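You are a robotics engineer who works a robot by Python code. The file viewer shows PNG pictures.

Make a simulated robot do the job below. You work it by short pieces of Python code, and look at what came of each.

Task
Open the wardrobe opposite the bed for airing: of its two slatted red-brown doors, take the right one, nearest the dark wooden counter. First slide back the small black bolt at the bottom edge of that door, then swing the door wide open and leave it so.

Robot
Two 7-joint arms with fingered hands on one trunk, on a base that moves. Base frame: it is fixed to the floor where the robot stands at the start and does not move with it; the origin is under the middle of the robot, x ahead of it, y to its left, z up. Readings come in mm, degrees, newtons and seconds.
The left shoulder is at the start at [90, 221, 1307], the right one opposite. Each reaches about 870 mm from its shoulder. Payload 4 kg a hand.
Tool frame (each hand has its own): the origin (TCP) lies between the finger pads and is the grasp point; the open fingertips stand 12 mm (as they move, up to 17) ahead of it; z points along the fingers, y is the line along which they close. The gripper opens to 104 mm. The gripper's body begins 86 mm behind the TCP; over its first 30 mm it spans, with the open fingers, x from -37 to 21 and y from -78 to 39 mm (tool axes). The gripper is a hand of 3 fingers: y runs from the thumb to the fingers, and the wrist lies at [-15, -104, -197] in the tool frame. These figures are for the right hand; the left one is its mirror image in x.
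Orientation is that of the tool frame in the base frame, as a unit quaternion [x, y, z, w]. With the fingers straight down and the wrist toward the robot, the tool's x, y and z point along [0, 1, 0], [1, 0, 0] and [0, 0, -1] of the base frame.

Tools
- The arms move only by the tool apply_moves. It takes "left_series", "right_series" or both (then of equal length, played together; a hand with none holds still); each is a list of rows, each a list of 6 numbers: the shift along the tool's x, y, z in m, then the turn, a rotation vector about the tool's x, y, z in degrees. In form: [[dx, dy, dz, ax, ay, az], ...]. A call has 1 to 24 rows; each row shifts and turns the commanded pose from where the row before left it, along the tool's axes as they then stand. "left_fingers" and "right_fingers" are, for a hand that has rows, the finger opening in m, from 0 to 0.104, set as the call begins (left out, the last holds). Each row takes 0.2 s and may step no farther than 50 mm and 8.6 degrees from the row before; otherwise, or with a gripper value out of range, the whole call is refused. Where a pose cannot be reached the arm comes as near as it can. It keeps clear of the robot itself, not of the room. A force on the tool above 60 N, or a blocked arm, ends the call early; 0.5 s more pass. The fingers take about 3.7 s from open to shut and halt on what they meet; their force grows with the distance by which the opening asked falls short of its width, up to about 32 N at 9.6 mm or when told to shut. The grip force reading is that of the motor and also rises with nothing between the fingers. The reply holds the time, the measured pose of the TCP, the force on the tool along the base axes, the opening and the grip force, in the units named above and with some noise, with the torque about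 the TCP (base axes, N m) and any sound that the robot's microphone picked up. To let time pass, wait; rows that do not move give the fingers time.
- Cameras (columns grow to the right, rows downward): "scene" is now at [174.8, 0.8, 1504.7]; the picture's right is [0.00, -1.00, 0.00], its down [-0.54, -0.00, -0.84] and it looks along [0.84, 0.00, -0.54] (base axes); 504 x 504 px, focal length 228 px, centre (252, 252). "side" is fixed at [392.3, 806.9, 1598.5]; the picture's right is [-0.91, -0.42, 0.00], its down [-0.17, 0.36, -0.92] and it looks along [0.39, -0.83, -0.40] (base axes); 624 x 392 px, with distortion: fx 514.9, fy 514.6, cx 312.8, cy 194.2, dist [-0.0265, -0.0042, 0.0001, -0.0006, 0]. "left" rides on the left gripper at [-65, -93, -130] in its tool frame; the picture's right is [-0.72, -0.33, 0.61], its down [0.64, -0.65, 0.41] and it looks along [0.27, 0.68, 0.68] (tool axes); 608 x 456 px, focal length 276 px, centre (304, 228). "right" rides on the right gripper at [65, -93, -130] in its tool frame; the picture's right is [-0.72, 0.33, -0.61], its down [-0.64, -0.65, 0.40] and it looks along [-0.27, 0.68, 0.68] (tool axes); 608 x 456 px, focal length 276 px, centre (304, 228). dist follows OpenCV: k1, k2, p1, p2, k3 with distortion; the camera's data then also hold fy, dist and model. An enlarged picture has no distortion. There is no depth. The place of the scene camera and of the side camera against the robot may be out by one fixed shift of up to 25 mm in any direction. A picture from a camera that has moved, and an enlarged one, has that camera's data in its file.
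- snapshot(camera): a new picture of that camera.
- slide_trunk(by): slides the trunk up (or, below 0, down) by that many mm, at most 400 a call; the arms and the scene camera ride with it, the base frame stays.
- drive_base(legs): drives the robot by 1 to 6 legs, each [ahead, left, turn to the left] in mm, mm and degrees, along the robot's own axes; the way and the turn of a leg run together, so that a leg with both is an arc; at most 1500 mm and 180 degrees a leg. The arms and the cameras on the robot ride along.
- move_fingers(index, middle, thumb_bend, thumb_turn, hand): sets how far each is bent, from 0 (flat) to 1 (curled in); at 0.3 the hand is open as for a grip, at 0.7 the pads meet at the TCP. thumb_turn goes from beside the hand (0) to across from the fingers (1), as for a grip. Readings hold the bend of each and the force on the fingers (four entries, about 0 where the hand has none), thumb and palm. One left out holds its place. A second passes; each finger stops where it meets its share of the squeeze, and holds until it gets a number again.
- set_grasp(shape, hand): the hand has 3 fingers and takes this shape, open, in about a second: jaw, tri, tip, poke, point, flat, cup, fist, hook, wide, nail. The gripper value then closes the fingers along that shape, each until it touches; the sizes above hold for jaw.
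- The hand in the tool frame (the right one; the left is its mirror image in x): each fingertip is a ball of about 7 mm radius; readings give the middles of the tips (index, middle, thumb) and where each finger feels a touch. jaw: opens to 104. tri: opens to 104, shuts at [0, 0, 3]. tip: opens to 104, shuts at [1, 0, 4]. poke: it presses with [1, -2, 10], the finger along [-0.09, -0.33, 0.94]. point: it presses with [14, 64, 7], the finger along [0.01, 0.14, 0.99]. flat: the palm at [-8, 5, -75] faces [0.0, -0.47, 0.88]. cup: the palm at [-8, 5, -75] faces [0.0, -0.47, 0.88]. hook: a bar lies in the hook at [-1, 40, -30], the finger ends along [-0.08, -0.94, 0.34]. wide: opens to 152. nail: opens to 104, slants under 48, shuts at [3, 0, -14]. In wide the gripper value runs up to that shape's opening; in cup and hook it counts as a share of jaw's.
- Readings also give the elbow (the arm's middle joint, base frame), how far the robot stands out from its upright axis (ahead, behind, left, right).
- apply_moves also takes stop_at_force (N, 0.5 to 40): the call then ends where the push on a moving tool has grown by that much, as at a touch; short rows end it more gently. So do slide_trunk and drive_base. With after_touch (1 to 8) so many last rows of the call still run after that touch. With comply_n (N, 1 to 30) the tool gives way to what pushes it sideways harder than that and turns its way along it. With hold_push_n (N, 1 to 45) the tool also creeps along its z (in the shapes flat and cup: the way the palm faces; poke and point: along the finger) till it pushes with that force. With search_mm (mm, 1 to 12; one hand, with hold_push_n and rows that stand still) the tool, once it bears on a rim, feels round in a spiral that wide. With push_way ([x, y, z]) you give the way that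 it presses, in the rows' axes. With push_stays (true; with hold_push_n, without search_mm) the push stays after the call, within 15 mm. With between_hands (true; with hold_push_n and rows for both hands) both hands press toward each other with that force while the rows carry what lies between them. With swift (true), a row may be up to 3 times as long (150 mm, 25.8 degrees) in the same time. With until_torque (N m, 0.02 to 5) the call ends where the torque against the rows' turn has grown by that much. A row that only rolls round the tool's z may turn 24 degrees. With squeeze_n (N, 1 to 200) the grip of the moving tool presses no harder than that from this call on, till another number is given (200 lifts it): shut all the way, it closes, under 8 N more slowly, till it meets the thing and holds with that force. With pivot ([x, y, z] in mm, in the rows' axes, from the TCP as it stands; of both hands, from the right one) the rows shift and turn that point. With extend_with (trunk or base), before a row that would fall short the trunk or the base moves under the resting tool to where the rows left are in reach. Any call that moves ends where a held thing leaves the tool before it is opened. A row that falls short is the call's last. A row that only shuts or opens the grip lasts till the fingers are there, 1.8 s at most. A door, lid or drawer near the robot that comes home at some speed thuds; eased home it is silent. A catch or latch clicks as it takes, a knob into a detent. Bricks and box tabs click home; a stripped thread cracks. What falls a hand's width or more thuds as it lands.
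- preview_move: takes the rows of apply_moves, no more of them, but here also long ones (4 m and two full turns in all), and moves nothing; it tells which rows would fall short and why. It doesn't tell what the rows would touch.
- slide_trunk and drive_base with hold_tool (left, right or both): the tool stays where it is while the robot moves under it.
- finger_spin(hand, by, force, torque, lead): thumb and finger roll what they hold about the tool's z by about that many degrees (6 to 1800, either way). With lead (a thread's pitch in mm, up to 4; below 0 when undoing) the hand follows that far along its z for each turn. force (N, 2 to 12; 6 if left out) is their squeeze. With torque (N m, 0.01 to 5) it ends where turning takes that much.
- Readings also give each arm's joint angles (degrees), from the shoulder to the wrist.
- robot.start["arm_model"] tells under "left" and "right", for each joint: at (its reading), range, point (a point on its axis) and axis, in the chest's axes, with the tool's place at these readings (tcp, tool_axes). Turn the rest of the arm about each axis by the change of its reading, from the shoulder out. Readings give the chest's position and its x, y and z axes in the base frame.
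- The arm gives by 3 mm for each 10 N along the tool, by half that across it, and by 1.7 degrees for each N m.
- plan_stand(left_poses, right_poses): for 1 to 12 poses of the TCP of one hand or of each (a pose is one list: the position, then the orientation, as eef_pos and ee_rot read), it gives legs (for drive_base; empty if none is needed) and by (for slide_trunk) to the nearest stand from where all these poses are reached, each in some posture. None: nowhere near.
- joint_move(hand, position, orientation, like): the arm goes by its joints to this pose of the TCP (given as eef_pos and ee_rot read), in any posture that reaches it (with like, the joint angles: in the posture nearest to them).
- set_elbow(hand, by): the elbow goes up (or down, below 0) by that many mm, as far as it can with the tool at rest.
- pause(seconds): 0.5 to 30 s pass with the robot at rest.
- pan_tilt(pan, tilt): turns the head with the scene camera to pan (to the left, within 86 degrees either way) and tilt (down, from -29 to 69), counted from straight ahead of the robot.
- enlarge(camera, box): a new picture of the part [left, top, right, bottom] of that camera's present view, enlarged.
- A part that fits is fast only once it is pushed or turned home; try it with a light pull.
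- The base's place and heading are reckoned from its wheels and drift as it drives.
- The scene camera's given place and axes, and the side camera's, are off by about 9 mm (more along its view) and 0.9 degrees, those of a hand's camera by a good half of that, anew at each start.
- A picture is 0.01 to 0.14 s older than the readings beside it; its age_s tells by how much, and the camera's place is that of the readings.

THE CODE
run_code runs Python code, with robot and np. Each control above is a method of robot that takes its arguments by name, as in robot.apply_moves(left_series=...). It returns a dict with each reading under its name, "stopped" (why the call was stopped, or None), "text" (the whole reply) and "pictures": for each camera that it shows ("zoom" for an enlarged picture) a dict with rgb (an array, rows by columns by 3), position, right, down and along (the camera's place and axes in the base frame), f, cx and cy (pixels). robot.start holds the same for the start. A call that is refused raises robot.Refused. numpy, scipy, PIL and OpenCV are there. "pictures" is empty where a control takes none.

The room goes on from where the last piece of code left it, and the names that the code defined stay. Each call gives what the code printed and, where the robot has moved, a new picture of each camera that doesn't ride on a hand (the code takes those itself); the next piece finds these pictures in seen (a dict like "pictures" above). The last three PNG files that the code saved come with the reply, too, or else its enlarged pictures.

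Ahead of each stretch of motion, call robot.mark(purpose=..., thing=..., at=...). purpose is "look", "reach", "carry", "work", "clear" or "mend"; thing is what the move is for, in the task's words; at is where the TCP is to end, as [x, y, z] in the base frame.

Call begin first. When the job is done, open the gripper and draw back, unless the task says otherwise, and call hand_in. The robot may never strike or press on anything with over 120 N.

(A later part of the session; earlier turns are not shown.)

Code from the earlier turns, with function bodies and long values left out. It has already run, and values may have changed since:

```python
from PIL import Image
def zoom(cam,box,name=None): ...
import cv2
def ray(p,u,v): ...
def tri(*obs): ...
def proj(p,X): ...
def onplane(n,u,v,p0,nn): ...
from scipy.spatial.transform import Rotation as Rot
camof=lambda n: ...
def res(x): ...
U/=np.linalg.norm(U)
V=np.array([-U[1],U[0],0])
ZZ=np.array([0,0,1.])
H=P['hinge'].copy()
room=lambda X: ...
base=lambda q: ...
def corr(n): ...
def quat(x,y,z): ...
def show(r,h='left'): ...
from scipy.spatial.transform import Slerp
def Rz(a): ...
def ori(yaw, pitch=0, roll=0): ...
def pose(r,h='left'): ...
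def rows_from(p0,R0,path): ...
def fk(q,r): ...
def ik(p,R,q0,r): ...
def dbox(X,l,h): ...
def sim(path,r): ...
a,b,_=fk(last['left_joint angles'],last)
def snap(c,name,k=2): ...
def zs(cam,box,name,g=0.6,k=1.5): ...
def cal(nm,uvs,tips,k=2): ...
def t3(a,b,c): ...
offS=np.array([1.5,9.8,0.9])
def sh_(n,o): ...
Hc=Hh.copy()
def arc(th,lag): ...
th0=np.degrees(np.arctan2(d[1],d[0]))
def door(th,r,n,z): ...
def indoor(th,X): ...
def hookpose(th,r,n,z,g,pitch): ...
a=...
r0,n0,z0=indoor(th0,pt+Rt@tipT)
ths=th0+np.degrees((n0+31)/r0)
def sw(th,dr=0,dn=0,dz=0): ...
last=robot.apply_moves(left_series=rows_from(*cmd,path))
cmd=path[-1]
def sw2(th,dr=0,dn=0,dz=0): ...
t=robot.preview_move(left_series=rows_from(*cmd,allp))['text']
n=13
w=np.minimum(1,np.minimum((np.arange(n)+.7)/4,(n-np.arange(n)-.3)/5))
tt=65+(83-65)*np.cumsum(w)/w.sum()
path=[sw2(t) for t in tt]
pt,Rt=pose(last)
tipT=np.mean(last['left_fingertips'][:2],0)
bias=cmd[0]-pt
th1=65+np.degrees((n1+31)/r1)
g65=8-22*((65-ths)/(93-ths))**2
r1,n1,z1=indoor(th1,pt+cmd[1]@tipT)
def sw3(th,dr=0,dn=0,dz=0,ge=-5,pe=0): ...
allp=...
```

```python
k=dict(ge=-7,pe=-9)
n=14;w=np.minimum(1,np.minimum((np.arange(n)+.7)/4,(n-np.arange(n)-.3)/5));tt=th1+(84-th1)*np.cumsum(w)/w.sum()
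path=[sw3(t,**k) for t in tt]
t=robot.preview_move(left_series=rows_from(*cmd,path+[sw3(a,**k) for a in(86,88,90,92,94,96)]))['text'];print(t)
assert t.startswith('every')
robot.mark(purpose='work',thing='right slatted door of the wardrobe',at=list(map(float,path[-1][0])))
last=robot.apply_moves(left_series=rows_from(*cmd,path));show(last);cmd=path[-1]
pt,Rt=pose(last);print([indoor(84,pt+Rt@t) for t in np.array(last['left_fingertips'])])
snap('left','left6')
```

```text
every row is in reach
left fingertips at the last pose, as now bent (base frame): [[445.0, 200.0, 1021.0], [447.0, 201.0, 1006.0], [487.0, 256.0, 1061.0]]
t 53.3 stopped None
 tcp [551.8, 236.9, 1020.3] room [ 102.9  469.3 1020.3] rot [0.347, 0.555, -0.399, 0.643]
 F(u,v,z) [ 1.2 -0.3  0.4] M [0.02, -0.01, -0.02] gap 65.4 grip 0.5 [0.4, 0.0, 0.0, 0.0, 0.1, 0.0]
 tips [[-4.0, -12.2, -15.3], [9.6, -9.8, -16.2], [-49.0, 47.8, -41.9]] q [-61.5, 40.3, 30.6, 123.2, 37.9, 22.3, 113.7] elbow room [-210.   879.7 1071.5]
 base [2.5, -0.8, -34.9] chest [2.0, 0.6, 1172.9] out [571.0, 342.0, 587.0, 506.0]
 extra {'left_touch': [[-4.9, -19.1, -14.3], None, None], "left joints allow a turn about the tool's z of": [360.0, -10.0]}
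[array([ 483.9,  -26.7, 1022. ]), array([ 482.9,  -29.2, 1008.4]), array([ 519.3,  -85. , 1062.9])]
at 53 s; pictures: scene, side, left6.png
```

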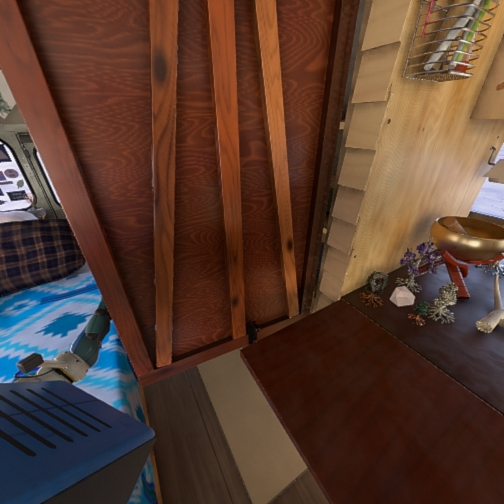

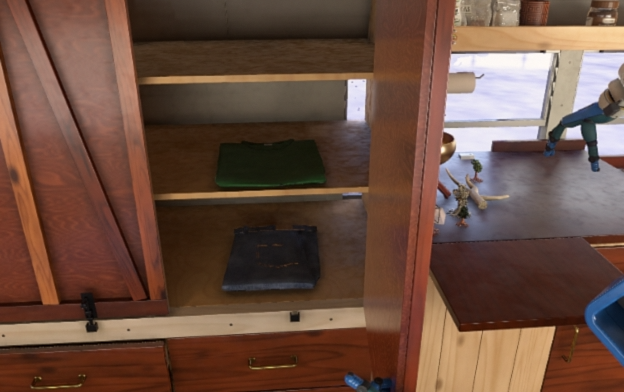

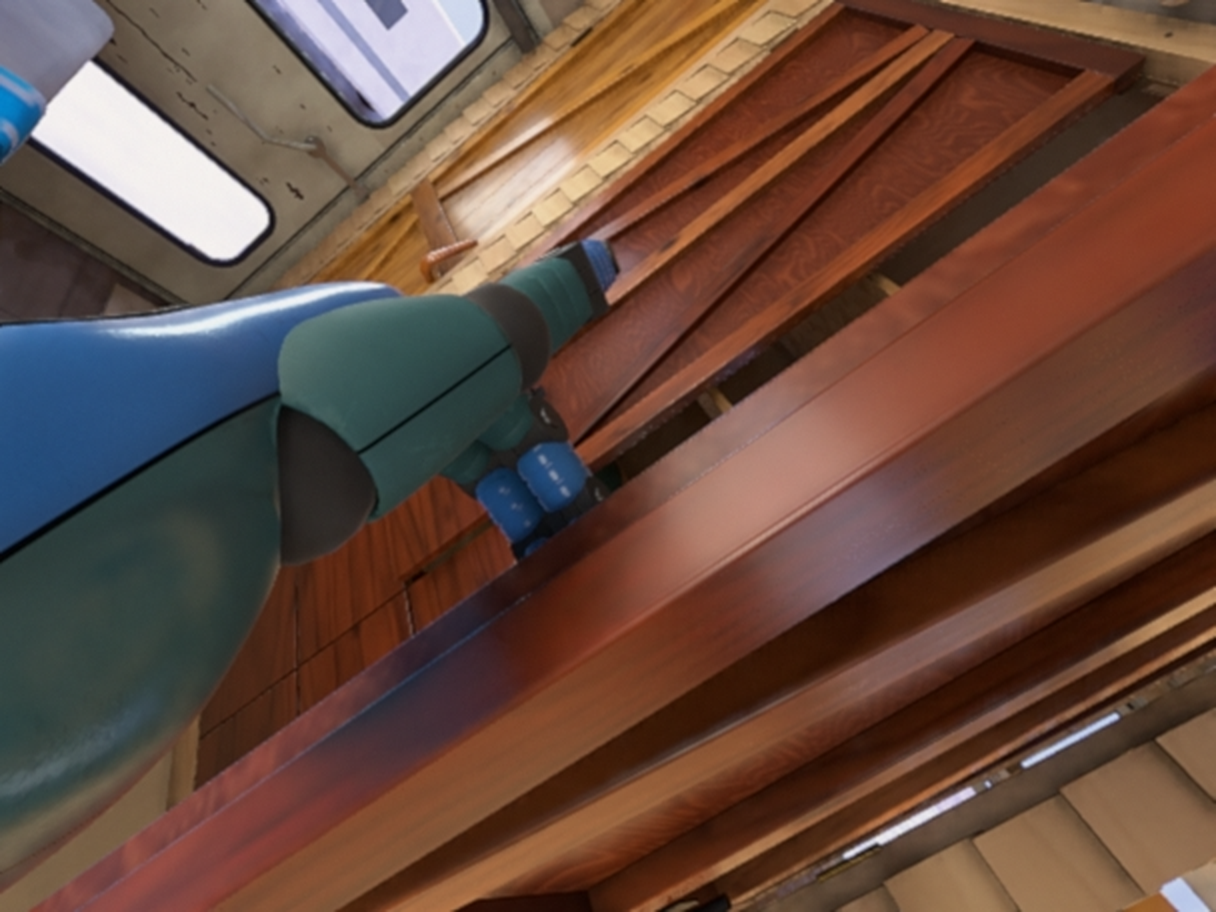

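```python
n=22;w=np.minimum(1,np.minimum((np.arange(n)+1)/2,(n-np.arange(n))/3));tt=84+(96-84)*np.cumsum(w)/w.sum()
path=[sw3(t,**k) for t in tt]
rows=rows_from(*cmd,path)
t=robot.preview_move(left_series=rows)['text'];print(t)
assert t.startswith('every')
robot.mark(purpose='work',thing='right slatted door of the wardrobe',at=list(map(float,path[-1][0])))
last=robot.apply_moves(left_series=rows,stop_at_force=3);show(last);cmd=path[-1]
pt,Rt=pose(last);print([indoor(96,pt+Rt@t) for t in np.array(last['left_fingertips'])])
snap('left','left7')
```

```text
every row is in reach
left fingertips at the last pose, as now bent (base frame): [[445.0, 200.0, 1021.0], [447.0, 200.0, 1006.0], [487.0, 255.0, 1061.0]]
t 55.6 stopped stopped in row 9 (left hand): the force on the tool changed by as much as was asked; the commanded pose now lies on the row's line, as far along as the tool got
 tcp [524.8, 226.1, 1018.7] room [  74.1  473.3 1018.7] rot [0.349, 0.548, -0.408, 0.642]
 F(u,v,z) [ 4.9 -2.1  0.3] M [-0.02, 0.04, -0.01] gap 65.1 grip 2.0 [3.8, 0.0, 0.1, 0.0, 0.0, 0.0]
 tips [[-4.1, -12.0, -14.9], [8.2, -9.9, -16.9], [-49.0, 47.8, -41.9]] q [-64.9, 38.1, 29.0, 126.5, 37.0, 24.8, 113.0] elbow room [-232.1  885.4 1080.4]
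 base [2.6, -0.8, -34.9] chest [3.1, 0.2, 1174.0] out [571.0, 342.0, 564.0, 505.0]
 extra {'left_touch': [[-7.9, -19.0, -11.4], None, None], "left joints allow a turn about the tool's z of": [360.0, -10.0], 'stopped in row 9 (left hand)': "the force on the tool changed by as much as was asked; the commanded pose now lies on the row's line, as far along as the tool got"}
[array([ 474.5,  -98.9, 1020.4]), array([ 474.2, -101. , 1007.9]), array([ 496.7, -163.9, 1060.6])]
at 56 s; pictures: scene, side, left7.png
```

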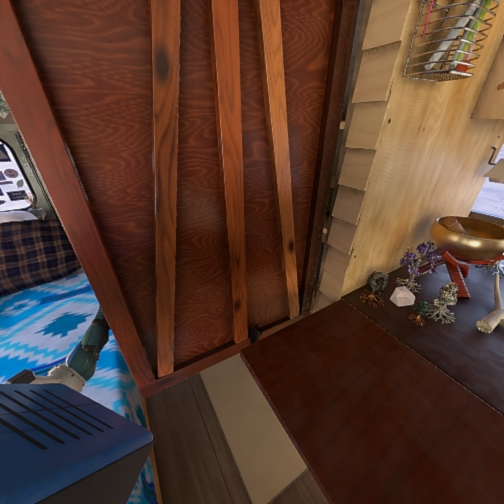

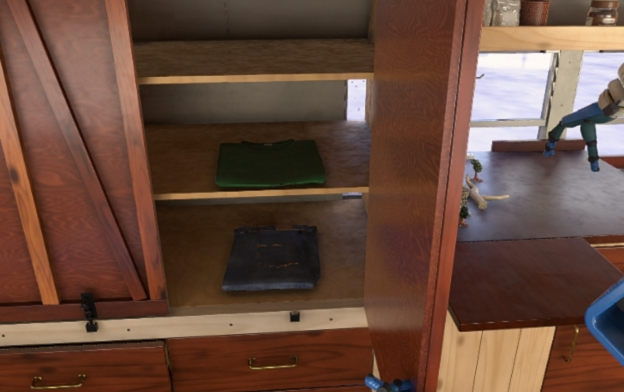

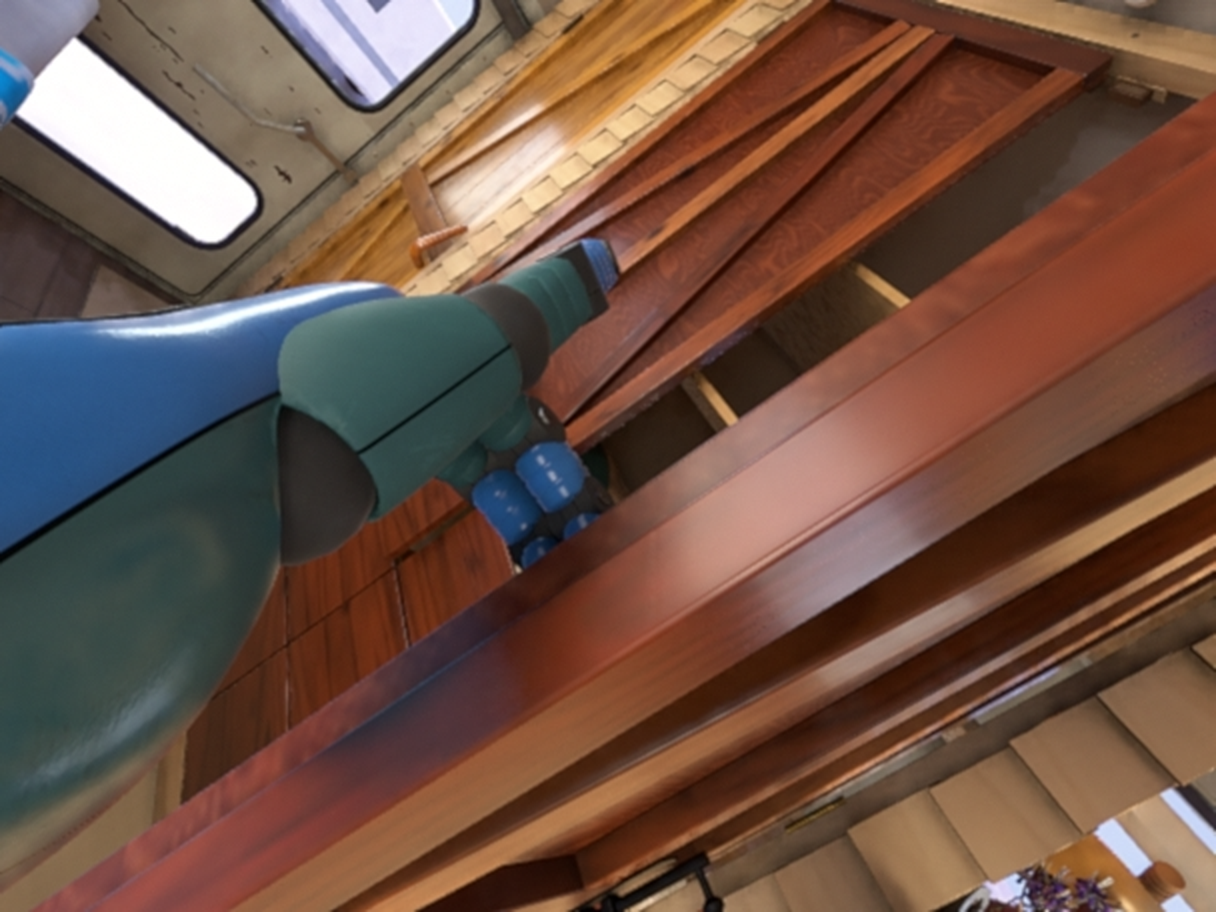

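```python
pt,Rt=pose(last)
p0=pt;c1=p0+U*45+V*5;c2=p0+U*55+V*80-ZZ*15;pg=p0+U*50+V*215-ZZ*55
Rg=ori(8,-9);sl=Slerp([0,1],Rot.from_matrix([Rt,Rg]));n=12;path=[]
for i in range(1,n+1):
    t=i/n;t=0.45*t+0.55*(3*t*t-2*t**3)
    path.append(((1-t)**3*p0+3*t*(1-t)**2*c1+3*t*t*(1-t)*c2+t**3*pg,sl(t*t).as_matrix()))
sim(path,last)
rows=rows_from(p0,Rt,path)
t=robot.preview_move(left_series=rows)['text'];print(t)
```

```text
[  80.  474. 1019.] q [-64.  39.  29. 125.  37.  25. 113.] e0 el [-224.  887. 1081.] wr [ -9. 675. 973.] cam [  -1.  620. 1062.] leaf 382
[  88.  478. 1018.] q [-64.  40.  29. 123.  37.  26. 114.] e0 el [-219.  887. 1082.] wr [ -1. 678. 972.] cam [   6.  623. 1062.] leaf 387
[  97.  484. 1017.] q [-64.  41.  30. 122.  37.  27. 115.] e0 el [-215.  887. 1086.] wr [  6. 684. 971.] cam [  14.  629. 1061.] leaf 394
[ 105.  495. 1015.] q [-65.  42.  30. 120.  37.  29. 116.] e0 el [-213.  888. 1090.] wr [ 13. 694. 969.] cam [  21.  639. 1058.] leaf 406
[ 112.  511. 1011.] q [-66.  42.  30. 118.  37.  31. 117.] e0 el [-214.  890. 1095.] wr [ 17. 708. 965.] cam [  26.  654. 1055.] leaf 421
[ 118.  532. 1006.] q [-66.  40.  32. 115.  32.  32. 122.] e0 el [-225.  891. 1091.] wr [ 18. 727. 960.] cam [  28.  673. 1050.] leaf 439
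[ 122.  557. 1000.] q [-66.  37.  33. 113.  27.  34. 128.] e0 el [-241.  890. 1085.] wr [ 17. 749. 954.] cam [  29.  696. 1044.] leaf 461
[124. 585. 993.] q [-66.  33.  35. 110.  21.  36. 133.] e0 el [-256.  889. 1078.] wr [ 14. 775. 947.] cam [  27.  721. 1036.] leaf 485
[125. 615. 985.] q [-66.  31.  36. 107.  17.  39. 137.] e0 el [-270.  887. 1072.] wr [  9. 801. 939.] cam [  24.  748. 1028.] leaf 510
[125. 644. 977.] q [-66.  28.  37. 103.  14.  42. 139.] e0 el [-281.  886. 1068.] wr [  4. 826. 931.] cam [  20.  773. 1020.] leaf 534
[125. 669. 969.] q [-66.  27.  38. 100.  13.  45. 141.] e0 el [-288.  884. 1065.] wr [ -2. 848. 924.] cam [  16.  796. 1013.] leaf 554
[124. 688. 964.] q [-66.  26.  38.  97.  12.  47. 141.] e0 el [-292.  883. 1064.] wr [ -6. 864. 918.] cam [  13.  813. 1008.] leaf 568
every row is in reach
left fingertips at the last pose, as now bent (base frame): [[442.0, 441.0, 966.0], [445.0, 443.0, 952.0], [471.0, 505.0, 1005.0]]
at 56 s; pictures: scene, side
```

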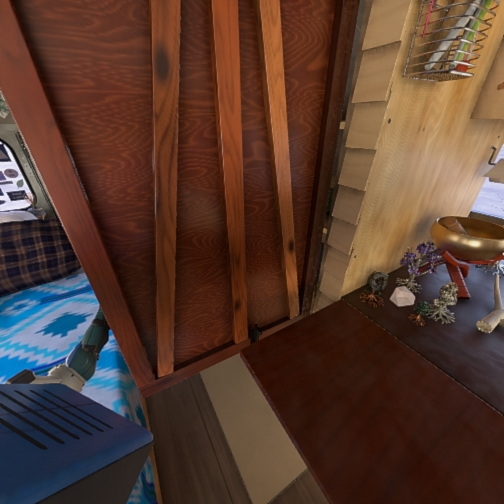

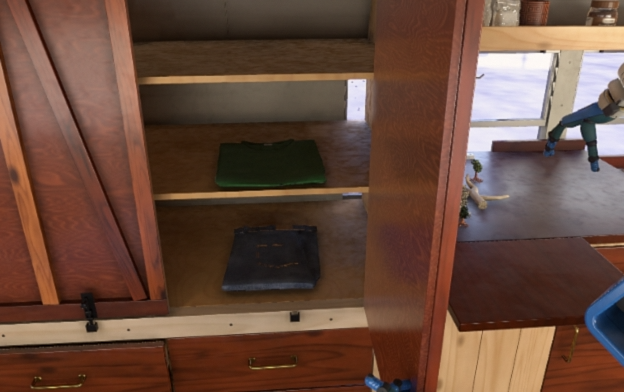

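```python
X,e=tri((corr('scene0'),3,326),(corr('left0'),189,398));print('towel roll on bed',room(X),e)
assert X[2]<800
robot.mark(purpose='clear',thing='right slatted door of the wardrobe',at=list(map(float,pg)))
last=robot.apply_moves(left_series=rows,left_fingers=0.104);show(last)
a=robot.snapshot(camera='side')['pictures']['side']['rgb'].astype(float)
last=robot.pause(seconds=2.0);show(last)
b=robot.snapshot(camera='side')['pictures']['side']['rgb'].astype(float)
for im in(a,b):
    g=im[60:66,455:510].mean((0,2));print('edge column',455+np.argmax(np.diff(g)))
zs('scene',[222,300,286,364],'s_e1',k=2)
zs('scene',[110,340,194,424],'s_e2',k=2)
snap('left','left8')
```

```text
towel roll on bed [582.5 970.9 858.7] [8.698932582402023, 8.69893258240266]
Traceback (most recent call last):
  File "code37", line 3, in <module>
    assert X[2]<800
           ^^^^^^^^
AssertionError
at 56 s; pictures: none, as the robot has not moved
```

```python
for nm,a,b in[('stripe end',(239,708),(590,760)),('diamond',(150,862),(715,872)),('diamond2',(165,655),(408,877)),('towel',(4,652),(378,795))]:
    X,e=tri((corr('scene0'),a[0]/2,a[1]/2),(corr('left0'),b[0]/2,b[1]/2));print(nm,room(X),np.round(e,1))
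for z in(780,850,950):print('green thing',room(onplane(corr('left0'),190,432,[0,0,z],ZZ)))
print('left0 bottom border',[room(onplane(corr('left0'),u,455,[0,0,790],ZZ)).round() for u in(200,300,400,520)])
```

```text
stripe end [ 108.6  588.7 1060.5] [42.8 42.8]
diamond [189.8 787.8 665.1] [3.7 3.7]
diamond2 [  -1.9  567.  1269.5] [37.9 37.9]
towel [602.7 984.3 844.5] [7.8 7.8]
green thing [ 608.3 1104.9  780. ]
green thing [ 530.7 1034.1  850. ]
green thing [419.8 933.  950. ]
left0 bottom border [array([ 513., 1095.,  790.]), array([237., 854., 790.]), array([ 61., 699., 790.]), array([-82., 575., 790.])]
at 56 s; pictures: none, as the robot has not moved
```

```python
def top(n,z,ur=(-100,1100),vr=(560,1200),st=3):
    p=corr(n);uu,vv=np.meshgrid(np.arange(*ur,st),np.arange(*vr,st))
    d=H+uu[...,None]*U+vv[...,None]*V+z*ZZ-p['position'];w=d@p['along']
    x=(p['cx']+p['f']*(d@p['right'])/w).astype(np.float32);y=(p['cy']+p['f']*(d@p['down'])/w).astype(np.float32)
    return cv2.remap(p['rgb'],x,y,cv2.INTER_LINEAR)
sc=[]
for z in range(450,900,10):
    a,b=top('scene0',z).astype(float),top('left0',z).astype(float)
    m=(a[...,2]>150)&(b[...,2]>150);sc.append((np.corrcoef(a[...,0][m],b[...,0][m])[0,1],z))
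print(sorted(sc)[-4:]);zb=max(sc)[1]
Image.fromarray(np.vstack([top('scene0',zb,st=1.5)[::-1],top('left0',zb,st=1.5)[::-1]])).save('bed.png')
```

```text
[(np.float64(0.9445354139895982), 590), (np.float64(0.968460157112673), 620), (np.float64(0.9707904619846138), 600), (np.float64(0.979695644579235), 610)]
at 56 s; pictures: bed.png
```

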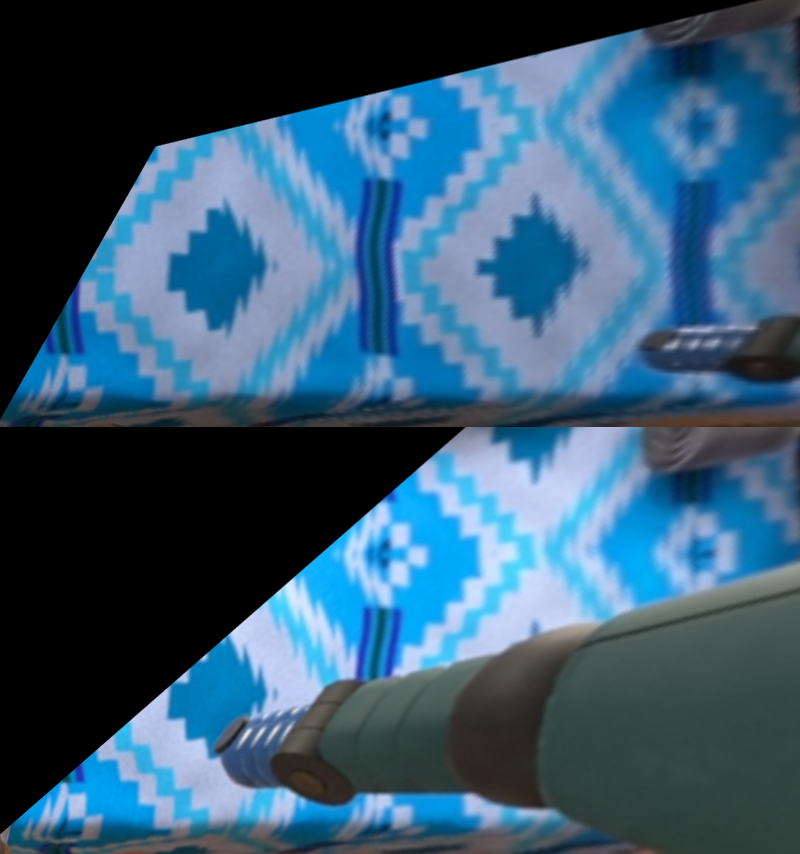

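```python
robot.mark(purpose='clear',thing='right slatted door of the wardrobe',at=list(map(float,pg)))
last=robot.apply_moves(left_series=rows,left_fingers=0.104);show(last)
a=robot.snapshot(camera='side')['pictures']['side']['rgb'].astype(float)
last=robot.pause(seconds=2.0);show(last)
b=robot.snapshot(camera='side')['pictures']['side']['rgb'].astype(float)
for im in(seen['side']['rgb'].astype(float),a,b):
    g=im[60:66,455:510].mean((0,2));print('edge column',455+np.argmax(np.diff(g)))
zs('scene',[222,300,286,364],'s_e1',k=2)
zs('scene',[110,340,194,424],'s_e2',k=2)
snap('left','left8')
```

```text
t 59.2 stopped None
 tcp [462.4, 436.6, 965.6] room [123.9 687.1 965.6] rot [0.287, 0.582, -0.339, 0.681]
 F(u,v,z) [0.  0.2 0. ] M [0.03, 0.0, 0.02] gap 39.8 grip 0.0 [0.1, 0.0, 0.0, 0.1, 0.1, 0.0]
 tips [[-8.1, 32.4, -17.8], [10.1, 36.9, -10.3], [-49.0, 47.8, -41.9]] q [-66.3, 26.4, 38.5, 97.2, 12.6, 47.5, 141.9] elbow room [-288.   881.  1061.5]
 base [2.5, -0.8, -34.9] chest [0.6, -1.0, 1172.1] out [570.0, 342.0, 708.0, 506.0]
 extra {"left joints allow a turn about the tool's z of": [100.0, -10.0]}
t 61.2 stopped None
 tcp [462.3, 436.7, 965.4] room [123.9 687.2 965.4] rot [0.287, 0.582, -0.339, 0.681]
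 F(u,v,z) [ 0.2  0.7 -0.2] M [0.01, -0.03, -0.01] gap 39.8 grip 0.1 [0.0, 0.0, 0.0, 0.1, 0.1, 0.1]
 tips [[-8.1, 32.4, -17.8], [10.1, 36.9, -10.3], [-49.0, 47.8, -41.9]] q [-66.3, 26.4, 38.4, 97.2, 12.6, 47.5, 141.9] elbow room [-288.   881.  1061.5]
 base [2.5, -0.8, -34.9] chest [0.6, -1.0, 1172.1] out [570.0, 342.0, 708.0, 506.0]
 extra {'left_mean force': [0.01, 0.06, 0.09], 'right_mean force': [-0.06, -0.07, 0.15]}
edge column 477
edge column 477
edge column 477
at 61 s; pictures: scene, side, s_e1.png, s_e2.png, left8.png
```

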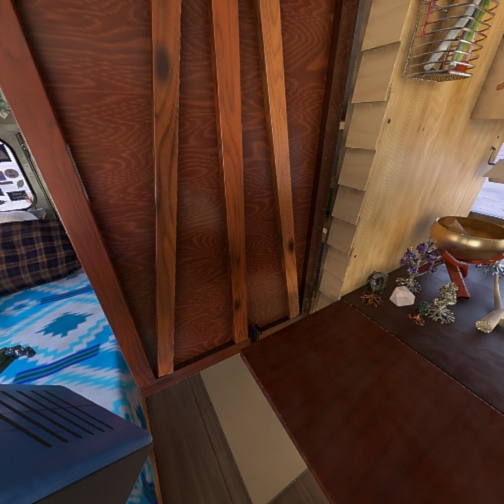

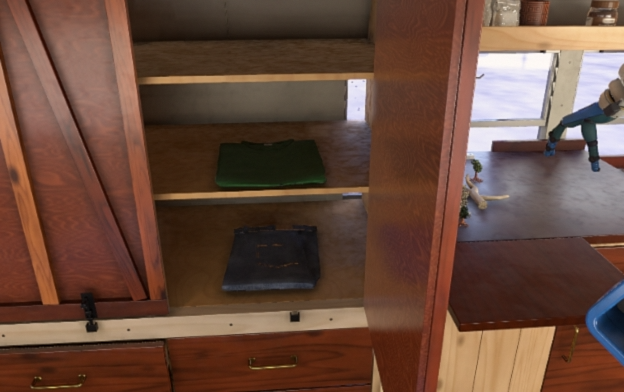

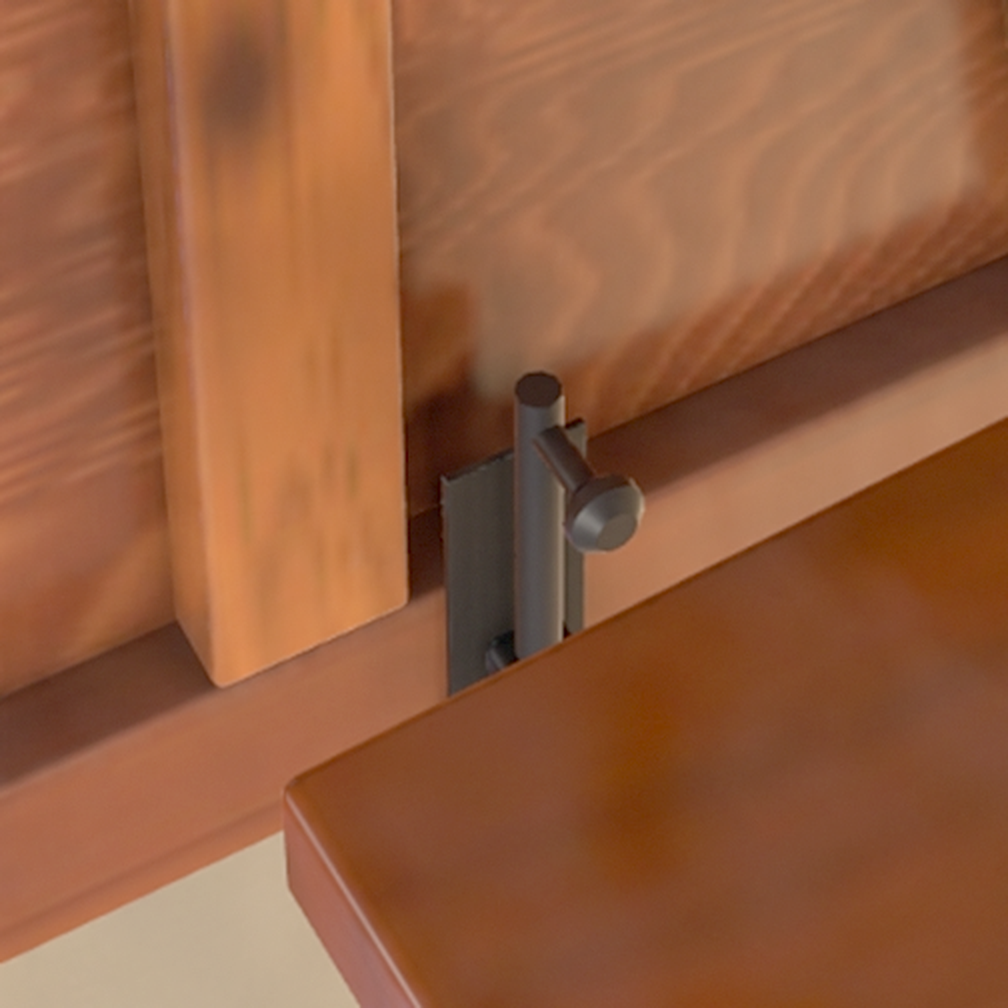

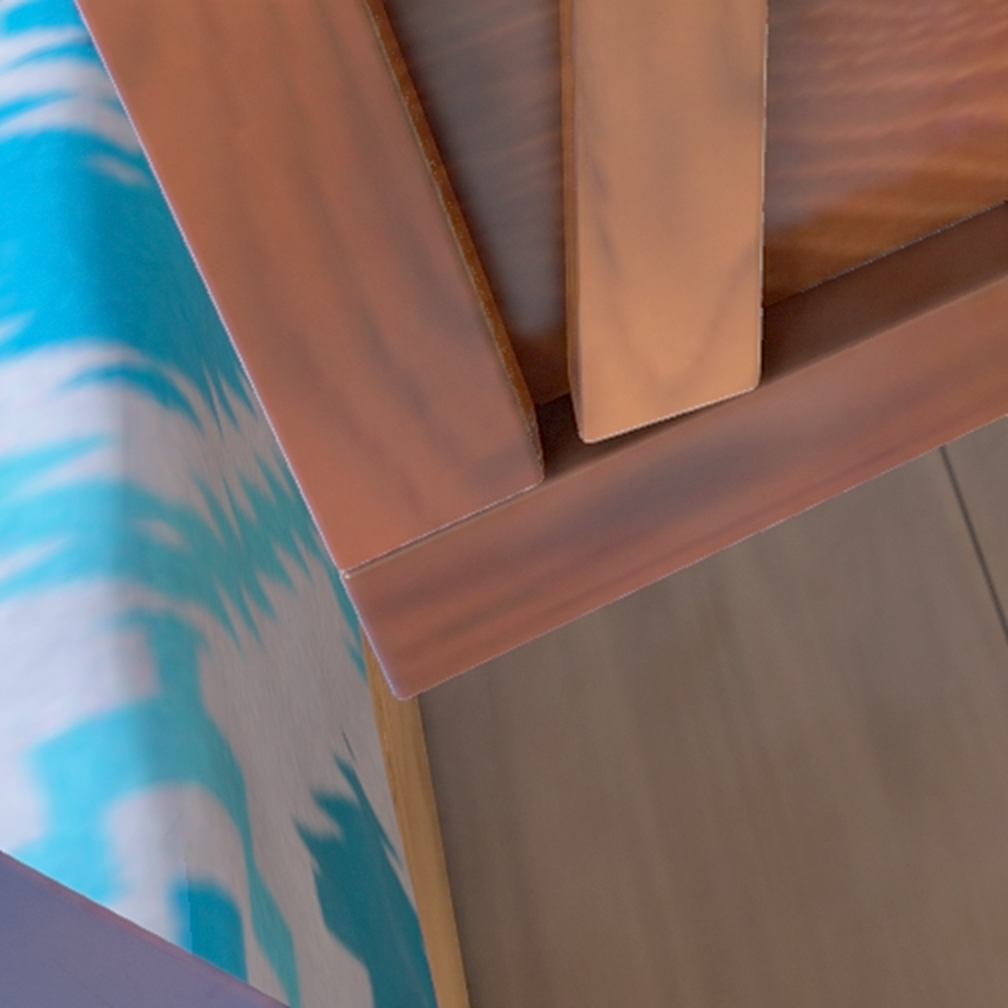

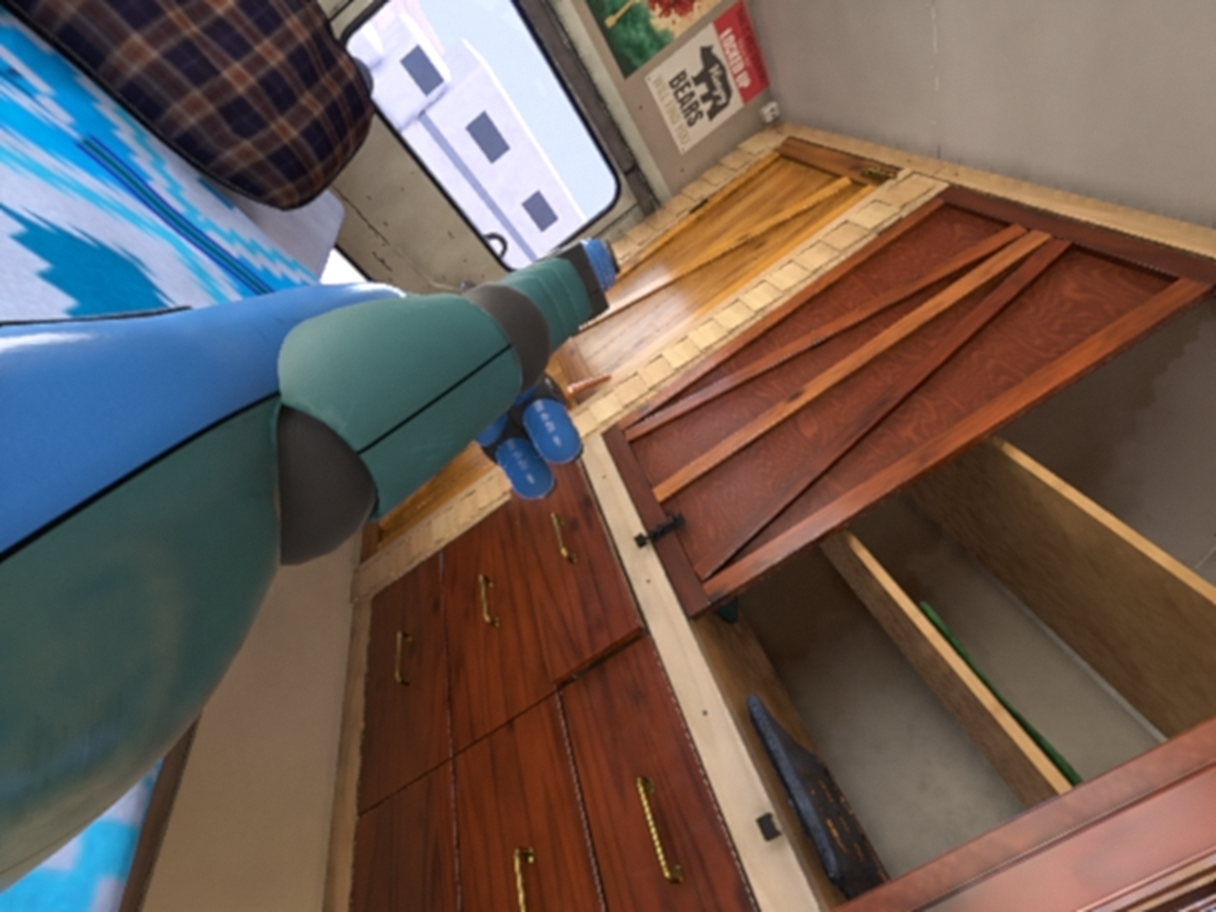

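```python
X=onplane(sh_('s_e2',offS*.6),343/2,574/2,[0,0,862],ZZ);d=room(X)-room(Hc);print(np.hypot(*d[:2]),np.degrees(np.arctan2(d[1],d[0])))
print('left hand to door edge',np.linalg.norm((np.array(last['left_eef_pos'])-X)[:2]))
```

```text
508.14723680431024 88.90582501693028
left hand to door edge 198.70489148684473
at 61 s; pictures: none, as the robot has not moved
```

Request:
hand_in()

```text
Handed in.
```

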